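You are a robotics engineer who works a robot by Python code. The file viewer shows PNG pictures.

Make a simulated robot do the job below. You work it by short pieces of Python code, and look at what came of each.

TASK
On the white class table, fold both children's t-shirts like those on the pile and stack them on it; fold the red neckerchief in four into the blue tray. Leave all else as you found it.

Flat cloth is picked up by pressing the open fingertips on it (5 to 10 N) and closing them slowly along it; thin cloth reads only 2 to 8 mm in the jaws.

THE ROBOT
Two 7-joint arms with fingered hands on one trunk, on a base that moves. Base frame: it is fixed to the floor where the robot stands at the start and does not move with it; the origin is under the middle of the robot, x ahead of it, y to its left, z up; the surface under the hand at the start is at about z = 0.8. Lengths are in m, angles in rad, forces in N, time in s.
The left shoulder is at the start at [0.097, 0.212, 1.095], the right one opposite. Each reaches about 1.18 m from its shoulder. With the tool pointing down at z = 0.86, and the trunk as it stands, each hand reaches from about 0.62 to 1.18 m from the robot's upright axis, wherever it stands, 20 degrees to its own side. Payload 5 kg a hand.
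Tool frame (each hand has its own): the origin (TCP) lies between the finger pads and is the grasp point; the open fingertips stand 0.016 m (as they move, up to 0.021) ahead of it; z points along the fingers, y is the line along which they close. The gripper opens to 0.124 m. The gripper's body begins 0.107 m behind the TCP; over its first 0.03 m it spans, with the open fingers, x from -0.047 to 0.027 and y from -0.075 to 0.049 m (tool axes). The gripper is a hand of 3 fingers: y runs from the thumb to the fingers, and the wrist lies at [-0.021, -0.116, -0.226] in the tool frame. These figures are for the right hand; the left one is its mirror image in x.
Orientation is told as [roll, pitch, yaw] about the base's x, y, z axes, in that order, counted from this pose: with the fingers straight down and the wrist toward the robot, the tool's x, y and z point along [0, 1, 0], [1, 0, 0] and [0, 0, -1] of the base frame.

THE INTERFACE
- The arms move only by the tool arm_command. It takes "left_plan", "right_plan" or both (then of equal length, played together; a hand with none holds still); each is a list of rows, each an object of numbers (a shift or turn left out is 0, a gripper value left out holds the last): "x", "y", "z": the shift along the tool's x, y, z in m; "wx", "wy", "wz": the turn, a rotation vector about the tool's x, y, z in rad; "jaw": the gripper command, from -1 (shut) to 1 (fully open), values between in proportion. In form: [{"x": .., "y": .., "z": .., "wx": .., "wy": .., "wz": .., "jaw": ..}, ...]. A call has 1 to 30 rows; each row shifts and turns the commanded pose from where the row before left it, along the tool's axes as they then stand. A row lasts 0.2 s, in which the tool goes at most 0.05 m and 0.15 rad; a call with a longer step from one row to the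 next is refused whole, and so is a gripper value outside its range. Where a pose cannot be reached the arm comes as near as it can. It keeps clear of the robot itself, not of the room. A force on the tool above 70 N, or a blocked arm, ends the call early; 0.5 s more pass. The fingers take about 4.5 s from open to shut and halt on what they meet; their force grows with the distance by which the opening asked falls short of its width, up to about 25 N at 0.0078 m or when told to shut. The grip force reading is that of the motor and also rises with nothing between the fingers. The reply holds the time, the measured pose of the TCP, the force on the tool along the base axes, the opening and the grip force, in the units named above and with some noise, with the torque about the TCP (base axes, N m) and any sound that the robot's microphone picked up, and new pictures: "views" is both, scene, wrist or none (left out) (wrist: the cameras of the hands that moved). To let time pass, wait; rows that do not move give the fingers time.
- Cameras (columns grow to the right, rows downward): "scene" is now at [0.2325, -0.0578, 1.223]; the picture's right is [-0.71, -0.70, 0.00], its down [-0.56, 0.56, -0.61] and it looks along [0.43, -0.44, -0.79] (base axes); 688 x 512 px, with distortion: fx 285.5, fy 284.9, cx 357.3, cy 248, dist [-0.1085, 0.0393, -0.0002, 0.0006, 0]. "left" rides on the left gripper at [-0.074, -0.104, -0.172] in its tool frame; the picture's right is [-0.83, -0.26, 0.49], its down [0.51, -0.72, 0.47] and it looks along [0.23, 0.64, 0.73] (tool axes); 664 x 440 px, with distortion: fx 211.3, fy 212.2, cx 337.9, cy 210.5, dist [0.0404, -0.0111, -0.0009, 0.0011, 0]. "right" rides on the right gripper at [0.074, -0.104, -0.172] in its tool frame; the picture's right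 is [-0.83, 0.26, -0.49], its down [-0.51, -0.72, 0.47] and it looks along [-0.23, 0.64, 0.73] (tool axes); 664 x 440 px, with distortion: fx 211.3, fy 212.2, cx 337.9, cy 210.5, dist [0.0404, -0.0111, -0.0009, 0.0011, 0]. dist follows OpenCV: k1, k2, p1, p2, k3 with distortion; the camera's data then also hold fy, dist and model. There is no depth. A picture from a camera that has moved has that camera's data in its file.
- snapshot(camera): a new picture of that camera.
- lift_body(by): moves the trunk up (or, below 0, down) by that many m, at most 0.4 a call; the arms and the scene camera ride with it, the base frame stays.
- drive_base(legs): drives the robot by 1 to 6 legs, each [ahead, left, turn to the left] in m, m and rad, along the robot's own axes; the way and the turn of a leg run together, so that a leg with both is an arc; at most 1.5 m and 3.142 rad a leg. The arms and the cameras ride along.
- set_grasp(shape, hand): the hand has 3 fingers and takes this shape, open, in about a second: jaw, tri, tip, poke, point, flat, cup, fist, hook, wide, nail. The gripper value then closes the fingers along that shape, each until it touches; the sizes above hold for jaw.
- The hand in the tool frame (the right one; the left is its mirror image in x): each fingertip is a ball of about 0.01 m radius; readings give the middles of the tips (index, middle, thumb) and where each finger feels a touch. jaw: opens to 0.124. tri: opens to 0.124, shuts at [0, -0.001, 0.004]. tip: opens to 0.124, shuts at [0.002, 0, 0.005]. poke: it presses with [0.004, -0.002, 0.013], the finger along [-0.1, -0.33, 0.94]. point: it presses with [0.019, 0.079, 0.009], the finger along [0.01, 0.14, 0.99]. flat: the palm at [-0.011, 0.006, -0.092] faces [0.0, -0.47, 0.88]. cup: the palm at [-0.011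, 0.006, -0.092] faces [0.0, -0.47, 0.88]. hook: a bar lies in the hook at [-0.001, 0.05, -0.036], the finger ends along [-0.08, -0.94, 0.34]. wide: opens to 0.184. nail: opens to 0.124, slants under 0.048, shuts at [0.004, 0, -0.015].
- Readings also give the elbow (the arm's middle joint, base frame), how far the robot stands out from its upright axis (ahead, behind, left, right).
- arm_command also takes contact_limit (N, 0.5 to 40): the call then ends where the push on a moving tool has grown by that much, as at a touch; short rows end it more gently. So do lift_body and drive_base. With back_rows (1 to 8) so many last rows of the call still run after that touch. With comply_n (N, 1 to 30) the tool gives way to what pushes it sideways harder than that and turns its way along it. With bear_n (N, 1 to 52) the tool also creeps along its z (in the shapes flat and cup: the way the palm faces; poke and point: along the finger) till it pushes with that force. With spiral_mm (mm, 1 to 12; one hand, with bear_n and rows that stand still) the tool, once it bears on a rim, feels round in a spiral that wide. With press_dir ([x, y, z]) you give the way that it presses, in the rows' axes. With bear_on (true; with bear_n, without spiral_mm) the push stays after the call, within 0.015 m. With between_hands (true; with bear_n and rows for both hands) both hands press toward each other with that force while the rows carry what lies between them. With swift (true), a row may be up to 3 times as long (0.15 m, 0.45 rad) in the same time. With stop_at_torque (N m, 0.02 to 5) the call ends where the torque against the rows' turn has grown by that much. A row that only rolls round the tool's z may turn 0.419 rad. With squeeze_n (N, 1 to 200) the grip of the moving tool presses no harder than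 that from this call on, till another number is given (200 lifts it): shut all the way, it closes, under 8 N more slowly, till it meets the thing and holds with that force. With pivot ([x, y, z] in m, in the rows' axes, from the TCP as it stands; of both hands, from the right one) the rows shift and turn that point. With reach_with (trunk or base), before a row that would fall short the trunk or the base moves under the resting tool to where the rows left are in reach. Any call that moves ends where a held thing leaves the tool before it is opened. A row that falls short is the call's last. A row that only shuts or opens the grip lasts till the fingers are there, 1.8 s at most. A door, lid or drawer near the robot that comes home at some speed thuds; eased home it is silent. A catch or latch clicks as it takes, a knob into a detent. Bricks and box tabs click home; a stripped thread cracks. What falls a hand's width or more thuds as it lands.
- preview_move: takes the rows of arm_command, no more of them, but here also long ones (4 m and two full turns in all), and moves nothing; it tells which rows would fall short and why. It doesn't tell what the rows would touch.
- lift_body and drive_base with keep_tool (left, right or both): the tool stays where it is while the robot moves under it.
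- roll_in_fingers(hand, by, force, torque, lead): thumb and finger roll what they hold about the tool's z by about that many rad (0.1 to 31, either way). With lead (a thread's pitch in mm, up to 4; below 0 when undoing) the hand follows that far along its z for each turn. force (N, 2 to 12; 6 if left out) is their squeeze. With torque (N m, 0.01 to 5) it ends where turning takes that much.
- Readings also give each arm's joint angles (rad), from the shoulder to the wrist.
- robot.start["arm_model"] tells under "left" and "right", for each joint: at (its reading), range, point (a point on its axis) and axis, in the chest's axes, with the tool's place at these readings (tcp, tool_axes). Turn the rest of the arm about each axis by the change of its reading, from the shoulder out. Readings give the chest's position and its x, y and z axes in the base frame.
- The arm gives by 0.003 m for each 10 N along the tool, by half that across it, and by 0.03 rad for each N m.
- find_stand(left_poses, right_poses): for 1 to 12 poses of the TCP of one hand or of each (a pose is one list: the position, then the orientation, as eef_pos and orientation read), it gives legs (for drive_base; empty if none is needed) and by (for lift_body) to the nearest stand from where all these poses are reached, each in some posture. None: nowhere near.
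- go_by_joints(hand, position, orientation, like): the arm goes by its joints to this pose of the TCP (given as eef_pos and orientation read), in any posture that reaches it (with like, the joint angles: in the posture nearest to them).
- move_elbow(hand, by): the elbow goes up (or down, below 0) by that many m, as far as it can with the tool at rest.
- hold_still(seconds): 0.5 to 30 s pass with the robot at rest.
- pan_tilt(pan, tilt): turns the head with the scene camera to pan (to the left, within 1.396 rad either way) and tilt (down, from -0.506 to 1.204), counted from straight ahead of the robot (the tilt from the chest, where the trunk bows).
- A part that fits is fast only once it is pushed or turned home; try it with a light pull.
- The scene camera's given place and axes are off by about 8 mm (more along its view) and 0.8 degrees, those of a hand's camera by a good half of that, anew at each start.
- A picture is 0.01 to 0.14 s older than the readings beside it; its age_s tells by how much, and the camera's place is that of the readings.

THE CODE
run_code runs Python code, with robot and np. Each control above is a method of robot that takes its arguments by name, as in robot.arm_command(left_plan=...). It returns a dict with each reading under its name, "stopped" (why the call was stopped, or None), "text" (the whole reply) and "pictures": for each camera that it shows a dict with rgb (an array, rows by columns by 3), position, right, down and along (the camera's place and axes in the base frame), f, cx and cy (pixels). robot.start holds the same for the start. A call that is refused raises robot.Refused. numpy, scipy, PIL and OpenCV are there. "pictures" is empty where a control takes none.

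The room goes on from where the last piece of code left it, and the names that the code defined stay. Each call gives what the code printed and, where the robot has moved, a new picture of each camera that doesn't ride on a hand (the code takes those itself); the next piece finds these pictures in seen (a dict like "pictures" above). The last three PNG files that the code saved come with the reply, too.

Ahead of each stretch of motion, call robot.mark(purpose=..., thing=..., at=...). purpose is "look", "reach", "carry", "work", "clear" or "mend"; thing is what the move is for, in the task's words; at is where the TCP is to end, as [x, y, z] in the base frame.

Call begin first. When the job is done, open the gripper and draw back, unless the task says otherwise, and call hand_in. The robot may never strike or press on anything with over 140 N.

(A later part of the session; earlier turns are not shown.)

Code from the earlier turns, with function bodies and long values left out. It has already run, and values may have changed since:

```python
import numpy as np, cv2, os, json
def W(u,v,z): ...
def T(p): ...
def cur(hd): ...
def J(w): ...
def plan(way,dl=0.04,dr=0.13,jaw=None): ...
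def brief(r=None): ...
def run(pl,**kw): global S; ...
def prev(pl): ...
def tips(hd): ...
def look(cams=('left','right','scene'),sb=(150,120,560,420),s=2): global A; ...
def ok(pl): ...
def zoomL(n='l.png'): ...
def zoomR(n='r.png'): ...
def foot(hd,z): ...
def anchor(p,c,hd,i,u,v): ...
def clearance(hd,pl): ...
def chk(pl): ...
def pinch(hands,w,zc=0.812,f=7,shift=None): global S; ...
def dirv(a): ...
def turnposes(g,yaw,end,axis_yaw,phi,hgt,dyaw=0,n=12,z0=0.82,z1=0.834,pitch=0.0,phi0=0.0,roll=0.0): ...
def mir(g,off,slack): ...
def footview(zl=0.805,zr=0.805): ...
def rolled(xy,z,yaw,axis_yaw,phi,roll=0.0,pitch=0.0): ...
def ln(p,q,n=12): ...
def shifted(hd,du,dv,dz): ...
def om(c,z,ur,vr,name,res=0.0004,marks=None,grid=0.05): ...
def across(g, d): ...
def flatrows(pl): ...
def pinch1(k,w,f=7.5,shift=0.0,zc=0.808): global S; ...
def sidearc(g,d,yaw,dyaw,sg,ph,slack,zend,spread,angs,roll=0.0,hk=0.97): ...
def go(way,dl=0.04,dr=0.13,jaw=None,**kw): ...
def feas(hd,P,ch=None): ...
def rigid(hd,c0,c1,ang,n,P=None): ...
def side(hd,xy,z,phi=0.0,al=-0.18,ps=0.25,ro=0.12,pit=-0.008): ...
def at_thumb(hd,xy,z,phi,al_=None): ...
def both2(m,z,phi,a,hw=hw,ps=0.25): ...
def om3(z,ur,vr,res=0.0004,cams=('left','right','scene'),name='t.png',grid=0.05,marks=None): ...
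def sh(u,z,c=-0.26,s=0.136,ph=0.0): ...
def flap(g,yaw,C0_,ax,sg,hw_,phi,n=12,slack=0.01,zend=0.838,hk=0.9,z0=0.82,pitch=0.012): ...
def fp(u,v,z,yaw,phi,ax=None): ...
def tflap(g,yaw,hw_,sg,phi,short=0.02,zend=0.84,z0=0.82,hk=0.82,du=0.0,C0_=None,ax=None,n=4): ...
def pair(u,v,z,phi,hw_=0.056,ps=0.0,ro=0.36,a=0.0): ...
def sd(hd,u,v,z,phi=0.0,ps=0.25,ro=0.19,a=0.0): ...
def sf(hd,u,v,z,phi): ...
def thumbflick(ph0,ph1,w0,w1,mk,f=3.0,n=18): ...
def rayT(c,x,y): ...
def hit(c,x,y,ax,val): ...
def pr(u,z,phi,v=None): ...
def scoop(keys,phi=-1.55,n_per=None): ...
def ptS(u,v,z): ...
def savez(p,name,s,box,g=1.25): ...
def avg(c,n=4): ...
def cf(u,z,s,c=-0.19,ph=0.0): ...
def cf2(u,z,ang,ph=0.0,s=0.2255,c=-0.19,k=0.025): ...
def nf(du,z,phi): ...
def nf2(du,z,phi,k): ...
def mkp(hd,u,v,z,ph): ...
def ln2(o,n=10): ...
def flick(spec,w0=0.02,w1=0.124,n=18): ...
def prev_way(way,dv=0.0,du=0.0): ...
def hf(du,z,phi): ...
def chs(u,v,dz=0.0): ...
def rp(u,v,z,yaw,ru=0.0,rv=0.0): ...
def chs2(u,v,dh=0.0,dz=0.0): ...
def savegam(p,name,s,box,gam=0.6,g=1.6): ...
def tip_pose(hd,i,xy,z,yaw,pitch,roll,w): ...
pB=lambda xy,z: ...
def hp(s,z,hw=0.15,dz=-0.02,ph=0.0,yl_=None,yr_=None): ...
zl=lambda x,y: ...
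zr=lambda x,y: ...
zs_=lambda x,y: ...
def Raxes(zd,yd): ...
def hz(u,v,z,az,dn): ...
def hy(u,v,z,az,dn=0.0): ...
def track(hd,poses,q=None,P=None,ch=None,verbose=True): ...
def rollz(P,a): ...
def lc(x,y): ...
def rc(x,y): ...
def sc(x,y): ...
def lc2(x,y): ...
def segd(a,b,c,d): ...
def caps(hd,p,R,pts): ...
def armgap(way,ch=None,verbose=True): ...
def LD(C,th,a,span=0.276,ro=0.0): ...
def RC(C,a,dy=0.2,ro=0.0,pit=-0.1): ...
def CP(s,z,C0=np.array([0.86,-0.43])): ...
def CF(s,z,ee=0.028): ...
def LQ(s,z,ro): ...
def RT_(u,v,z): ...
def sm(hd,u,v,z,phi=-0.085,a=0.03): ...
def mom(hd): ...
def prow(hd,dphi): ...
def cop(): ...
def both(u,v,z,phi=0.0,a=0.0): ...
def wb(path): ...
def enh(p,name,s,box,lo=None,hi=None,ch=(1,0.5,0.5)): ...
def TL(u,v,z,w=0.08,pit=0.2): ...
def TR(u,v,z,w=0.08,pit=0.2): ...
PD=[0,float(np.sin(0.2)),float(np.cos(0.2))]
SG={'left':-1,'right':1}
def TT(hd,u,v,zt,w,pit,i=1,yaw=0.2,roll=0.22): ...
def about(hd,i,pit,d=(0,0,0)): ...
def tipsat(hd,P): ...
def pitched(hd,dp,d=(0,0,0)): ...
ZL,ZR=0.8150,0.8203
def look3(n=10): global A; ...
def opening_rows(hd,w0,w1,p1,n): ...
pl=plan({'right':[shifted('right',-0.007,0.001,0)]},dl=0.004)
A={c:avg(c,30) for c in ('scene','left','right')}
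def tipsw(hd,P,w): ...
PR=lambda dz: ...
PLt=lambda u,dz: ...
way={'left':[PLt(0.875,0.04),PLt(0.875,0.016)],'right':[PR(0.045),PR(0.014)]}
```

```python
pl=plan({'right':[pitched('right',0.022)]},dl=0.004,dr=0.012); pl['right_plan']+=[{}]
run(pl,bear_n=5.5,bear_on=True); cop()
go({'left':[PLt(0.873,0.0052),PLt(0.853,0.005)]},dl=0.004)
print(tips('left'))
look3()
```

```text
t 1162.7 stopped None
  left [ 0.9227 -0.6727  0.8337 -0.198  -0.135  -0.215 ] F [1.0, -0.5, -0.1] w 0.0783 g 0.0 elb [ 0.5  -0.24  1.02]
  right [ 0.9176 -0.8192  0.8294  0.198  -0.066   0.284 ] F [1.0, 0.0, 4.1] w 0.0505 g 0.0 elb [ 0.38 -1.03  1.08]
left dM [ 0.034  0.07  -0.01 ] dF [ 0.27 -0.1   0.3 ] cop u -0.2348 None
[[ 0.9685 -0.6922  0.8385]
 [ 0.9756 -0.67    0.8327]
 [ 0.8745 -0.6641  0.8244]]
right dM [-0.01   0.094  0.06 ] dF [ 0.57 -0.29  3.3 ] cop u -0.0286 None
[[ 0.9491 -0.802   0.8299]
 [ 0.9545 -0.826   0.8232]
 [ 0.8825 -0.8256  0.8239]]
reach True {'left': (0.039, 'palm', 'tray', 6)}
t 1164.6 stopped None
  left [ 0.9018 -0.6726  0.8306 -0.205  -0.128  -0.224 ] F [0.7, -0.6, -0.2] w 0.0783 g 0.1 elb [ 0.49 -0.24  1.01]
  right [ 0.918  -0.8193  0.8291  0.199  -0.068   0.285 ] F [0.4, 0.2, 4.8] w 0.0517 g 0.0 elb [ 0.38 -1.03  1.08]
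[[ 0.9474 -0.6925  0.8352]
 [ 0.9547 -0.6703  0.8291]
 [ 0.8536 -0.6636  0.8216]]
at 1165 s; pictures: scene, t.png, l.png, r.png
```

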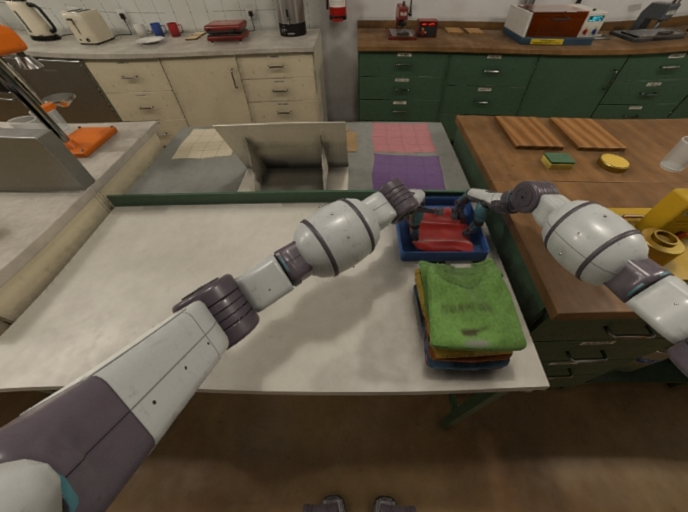

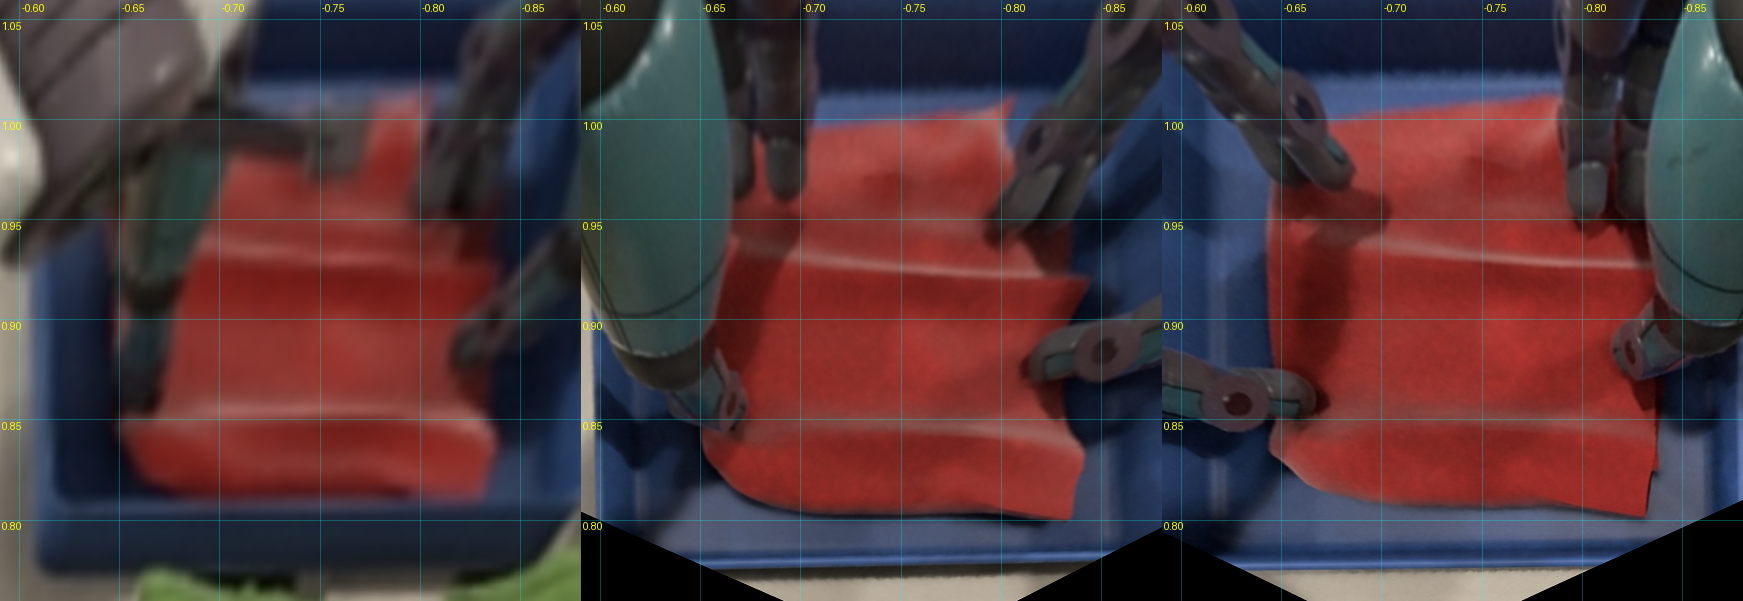

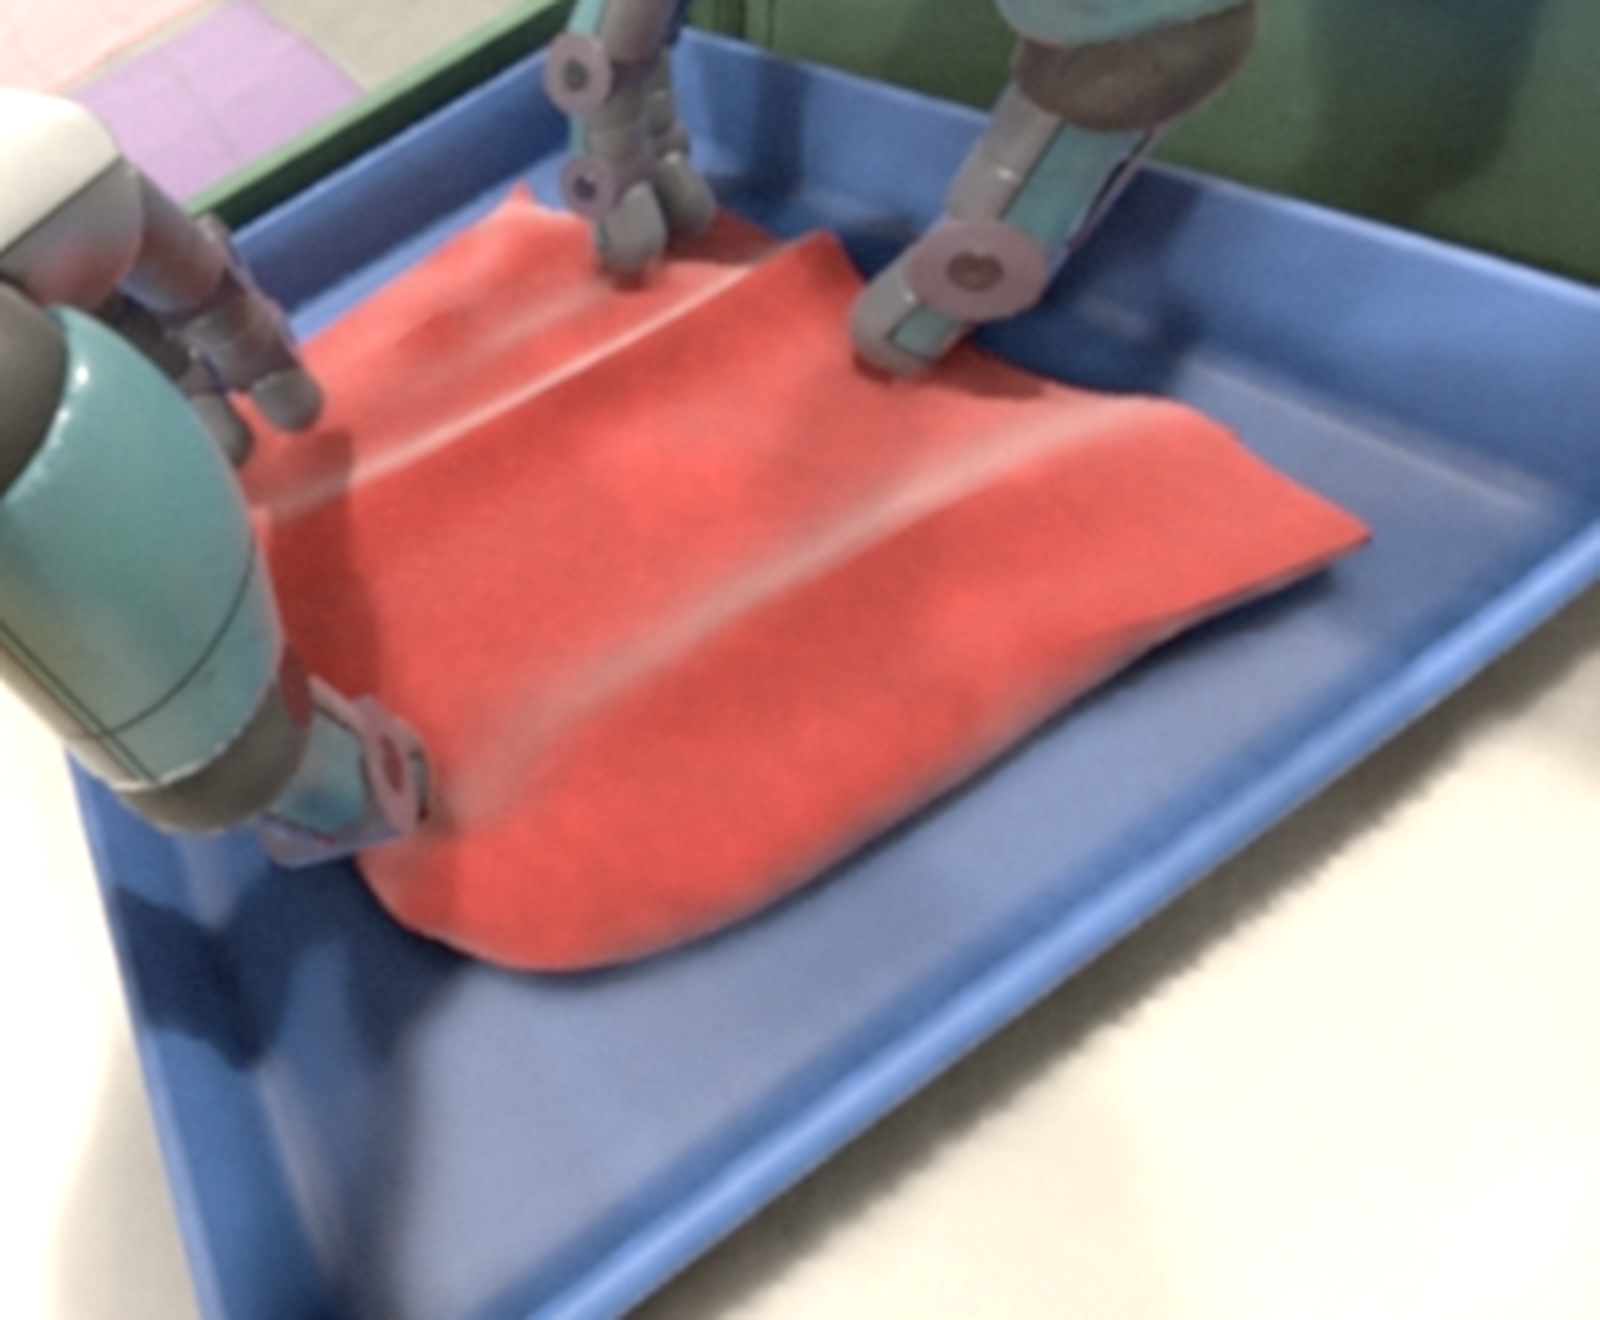

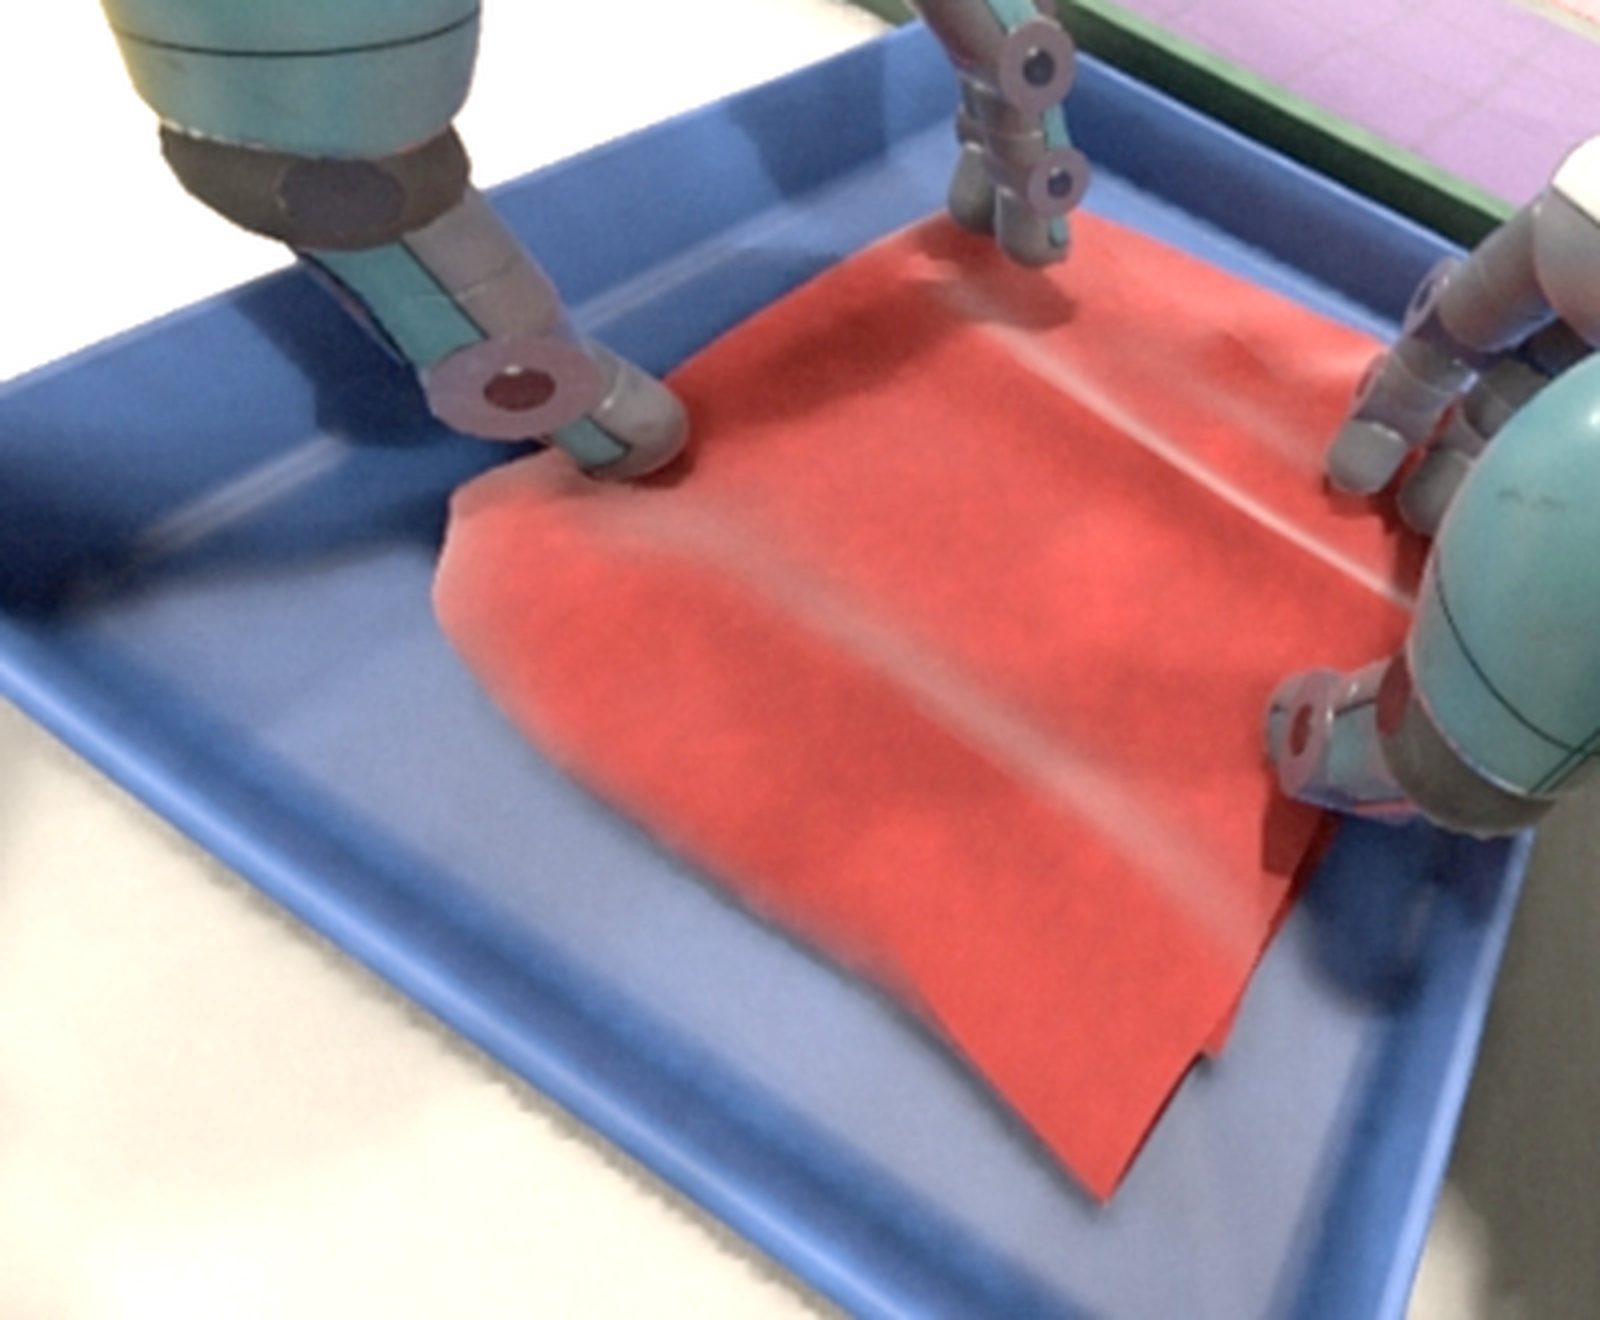

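```python
go({'left':[shifted('left',-0.001,0,-0.0026),shifted('left',-0.02,-0.006,-0.0028)]},dl=[0.002,0.004])
print(tips('left'))
look3()
```

```text
reach True {'left': (0.036, 'palm', 'tray', 6)}
t 1166.5 stopped None
  left [ 0.8816 -0.6784  0.8281 -0.205  -0.128  -0.224 ] F [0.9, -0.3, -0.3] w 0.0783 g 0.1 elb [ 0.48 -0.23  1.  ]
  right [ 0.9176 -0.8191  0.8296  0.199  -0.068   0.285 ] F [0.9, -0.3, 6.7] w 0.0494 g 0.1 elb [ 0.38 -1.03  1.08]
[[ 0.9272 -0.6982  0.8327]
 [ 0.9345 -0.676   0.8266]
 [ 0.8333 -0.6694  0.8191]]
at 1167 s; pictures: scene, t.png, l.png, r.png
```

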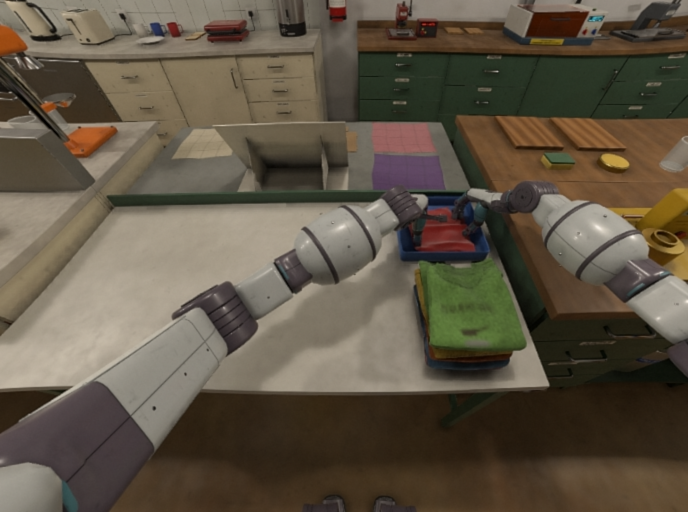

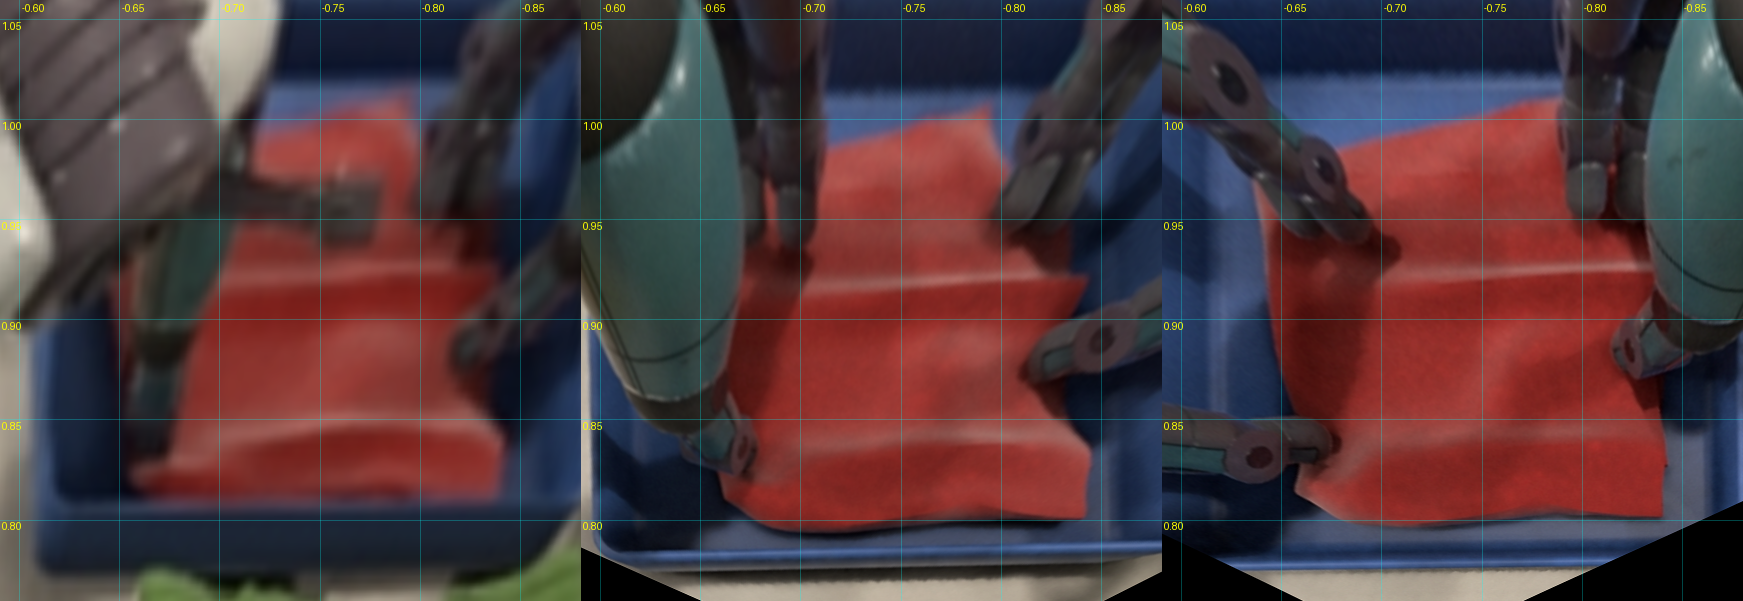

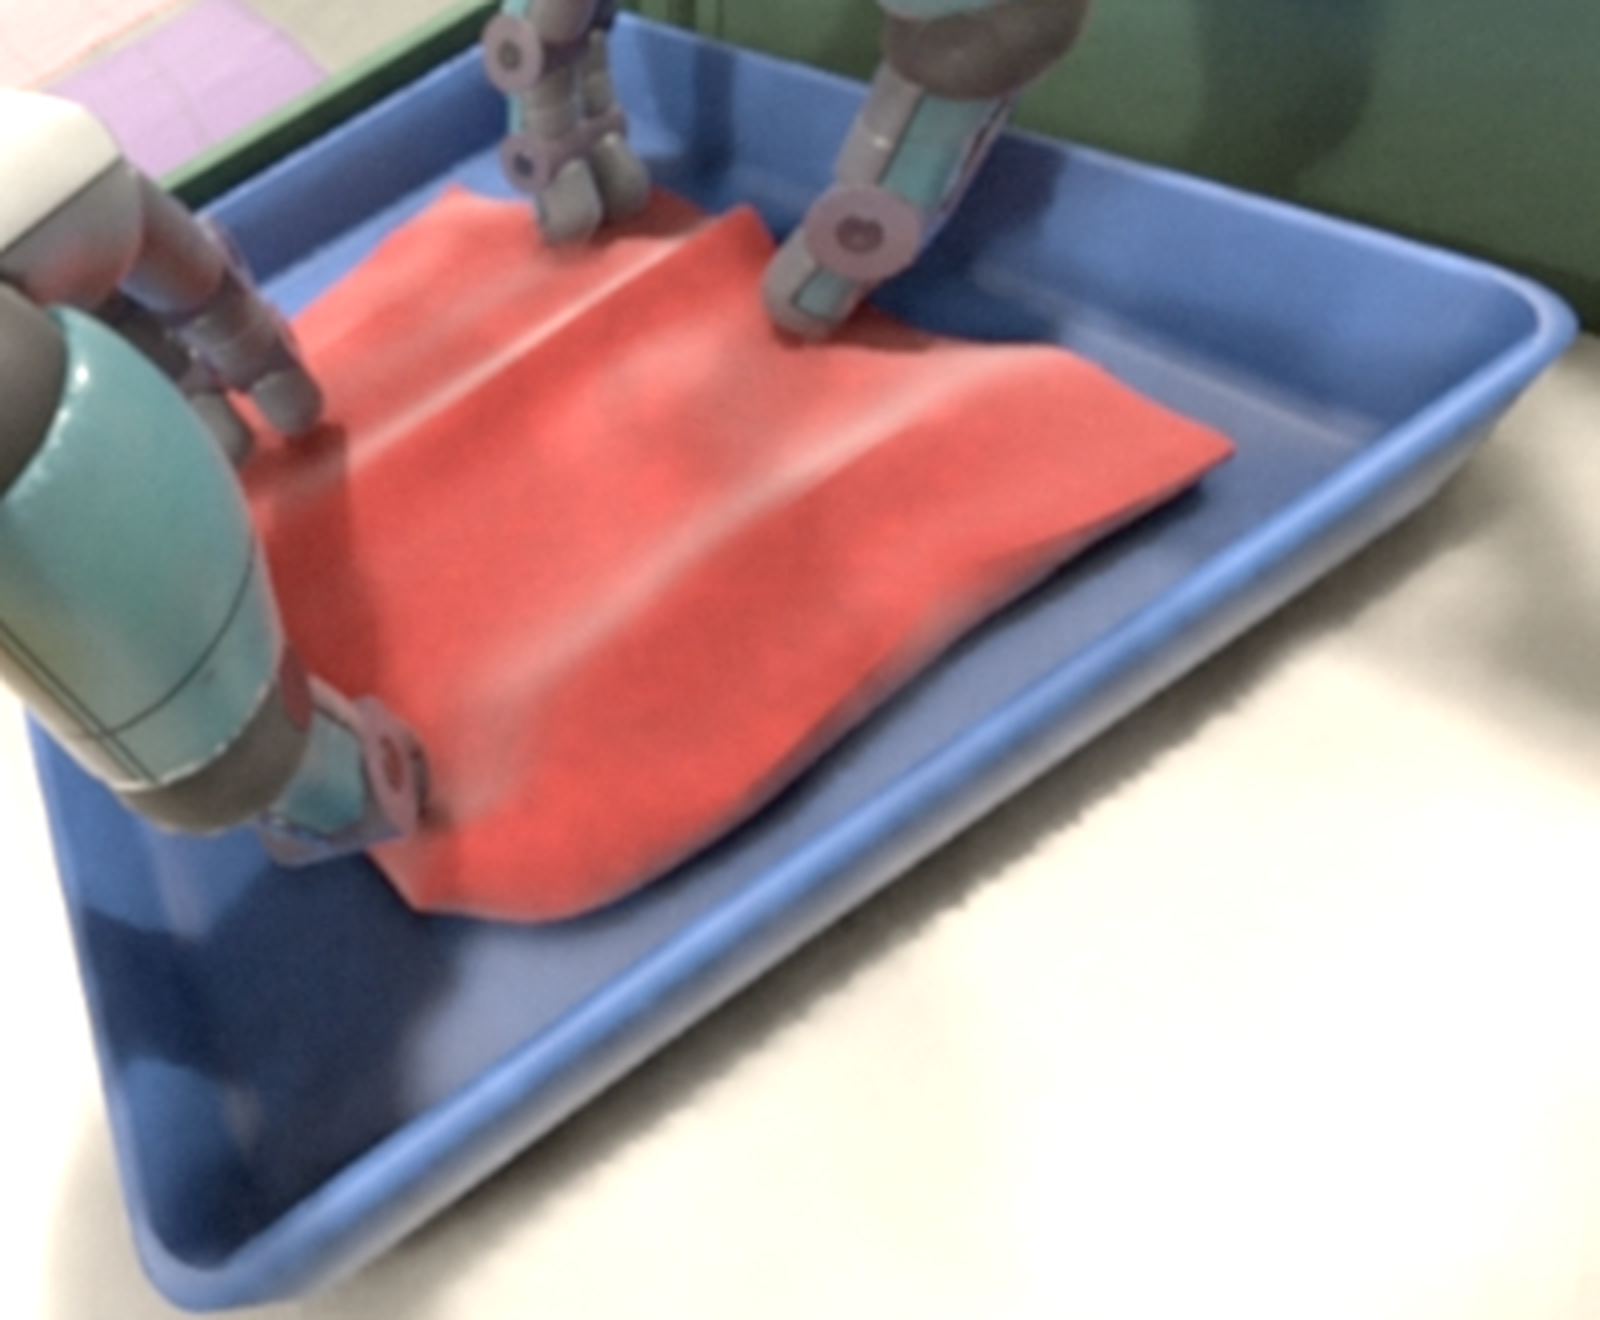

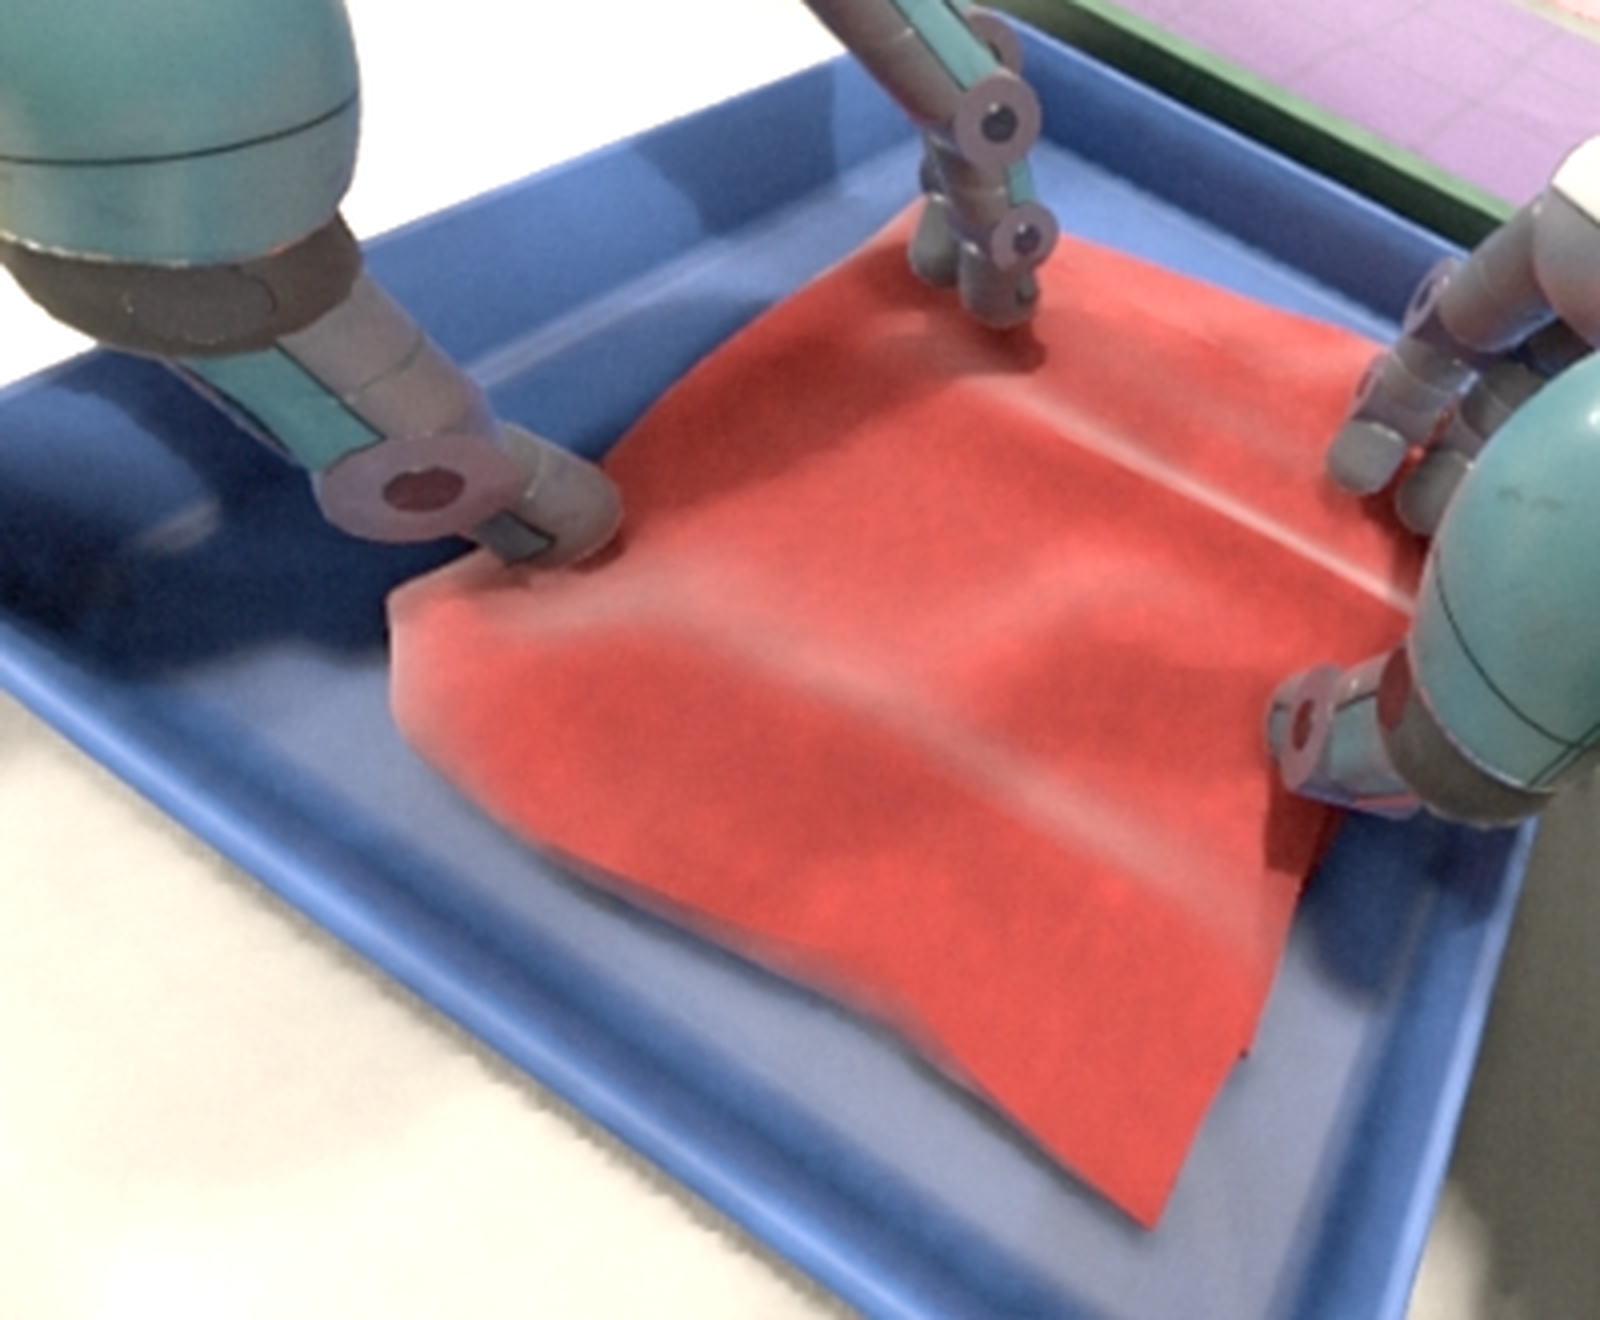

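```python
S=robot.arm_command(left_plan=[{}]*3,bear_n=3,bear_on=True); brief()
robot.mark(purpose='mend',thing='red neckerchief',at=list(map(float,TT('right',0.981,-0.807,ZR,0.09,0.14)[0])))
PB=lambda u,v,dz: TT('right',u,v,ZR+dz,0.09,0.14)
way={'right':[shifted('right',0,0.002,0.02),PB(0.975,-0.795,0.035),PB(0.991,-0.781,0.02)]}
ext={'left':[cur('left')]*5,'right':way['right']+[PB(0.991,-0.781,0),PB(0.98,-0.807,0)]}
armgap(ext)
go(way,dl=[0.008,0.005,0.006],dr=0.04,jaw={'right':[None,J(0.09),J(0.09)]})
print(tips('right'))
A={c:avg(c,10) for c in ('scene','left','right')}
om3(0.811,(0.76,1.06),(-0.88,-0.59),0.0005,cams=('scene','left','right'),marks=[t[:2] for t in tips('right')])
savegam(A['left'],'l.png',4,(264,110,664,440),0.75,1.6); savegam(A['right'],'r.png',4,(0,110,400,440),0.75,1.9)
```

```text
t 1167.6 stopped None
  left [ 0.8816 -0.6796  0.8266 -0.206  -0.123  -0.225 ] F [1.6, 0.2, 3.2] w 0.0783 g 0.0 elb [ 0.48 -0.23  1.  ]
  right [ 0.918  -0.8189  0.8292  0.199  -0.068   0.283 ] F [0.8, -0.3, 4.8] w 0.0509 g 0.1 elb [ 0.38 -1.03  1.08]
0 (0.093, 'fing', 'fing') {'left': 0, 'right': 0} L [ 1.1  0.2 -1.   1.4  0.3 -1.   0.9] R [ 1.1  0.8 -0.8  1.4  1.2 -0.8  0.1]
1 (0.069, 'fing', 'fing') {'left': 0, 'right': 0} L [ 1.1  0.2 -1.   1.4  0.3 -1.   0.9] R [ 1.2  0.8 -0.9  1.3  1.2 -1.1  0.2]
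2 (0.06, 'fing', 'fing') {'left': 0, 'right': 0} L [ 1.1  0.2 -1.   1.4  0.3 -1.   0.9] R [ 1.2  0.7 -0.9  1.2  1.1 -1.   0.2]
3 (0.061, 'fing', 'fing') {'left': 0, 'right': 0} L [ 1.1  0.2 -1.   1.4  0.3 -1.   0.9] R [ 1.2  0.7 -0.9  1.2  1.1 -1.   0.2]
4 (0.081, 'fing', 'fing') {'left': 0, 'right': 0} L [ 1.1  0.2 -1.   1.4  0.3 -1.   0.9] R [ 1.2  0.7 -0.9  1.2  1.2 -1.   0.2]
reach True {'right': (0.04, 'fore', 'bench', 0)}
t 1171.1 stopped None
  left [ 0.8817 -0.6795  0.8265 -0.206  -0.122  -0.225 ] F [0.9, -0.8, 2.4] w 0.0783 g 0.2 elb [ 0.48 -0.23  1.  ]
  right [ 0.9348 -0.7779  0.8534  0.197   0.143   0.216 ] F [1.0, 0.3, 1.0] w 0.0931 g 0.0 elb [ 0.44 -0.99  1.1 ]
[[ 0.9849 -0.7582  0.8424]
 [ 0.9906 -0.7821  0.8379]
 [ 0.8791 -0.7883  0.8575]]
at 1171 s; pictures: scene, t.png, l.png, r.png
```

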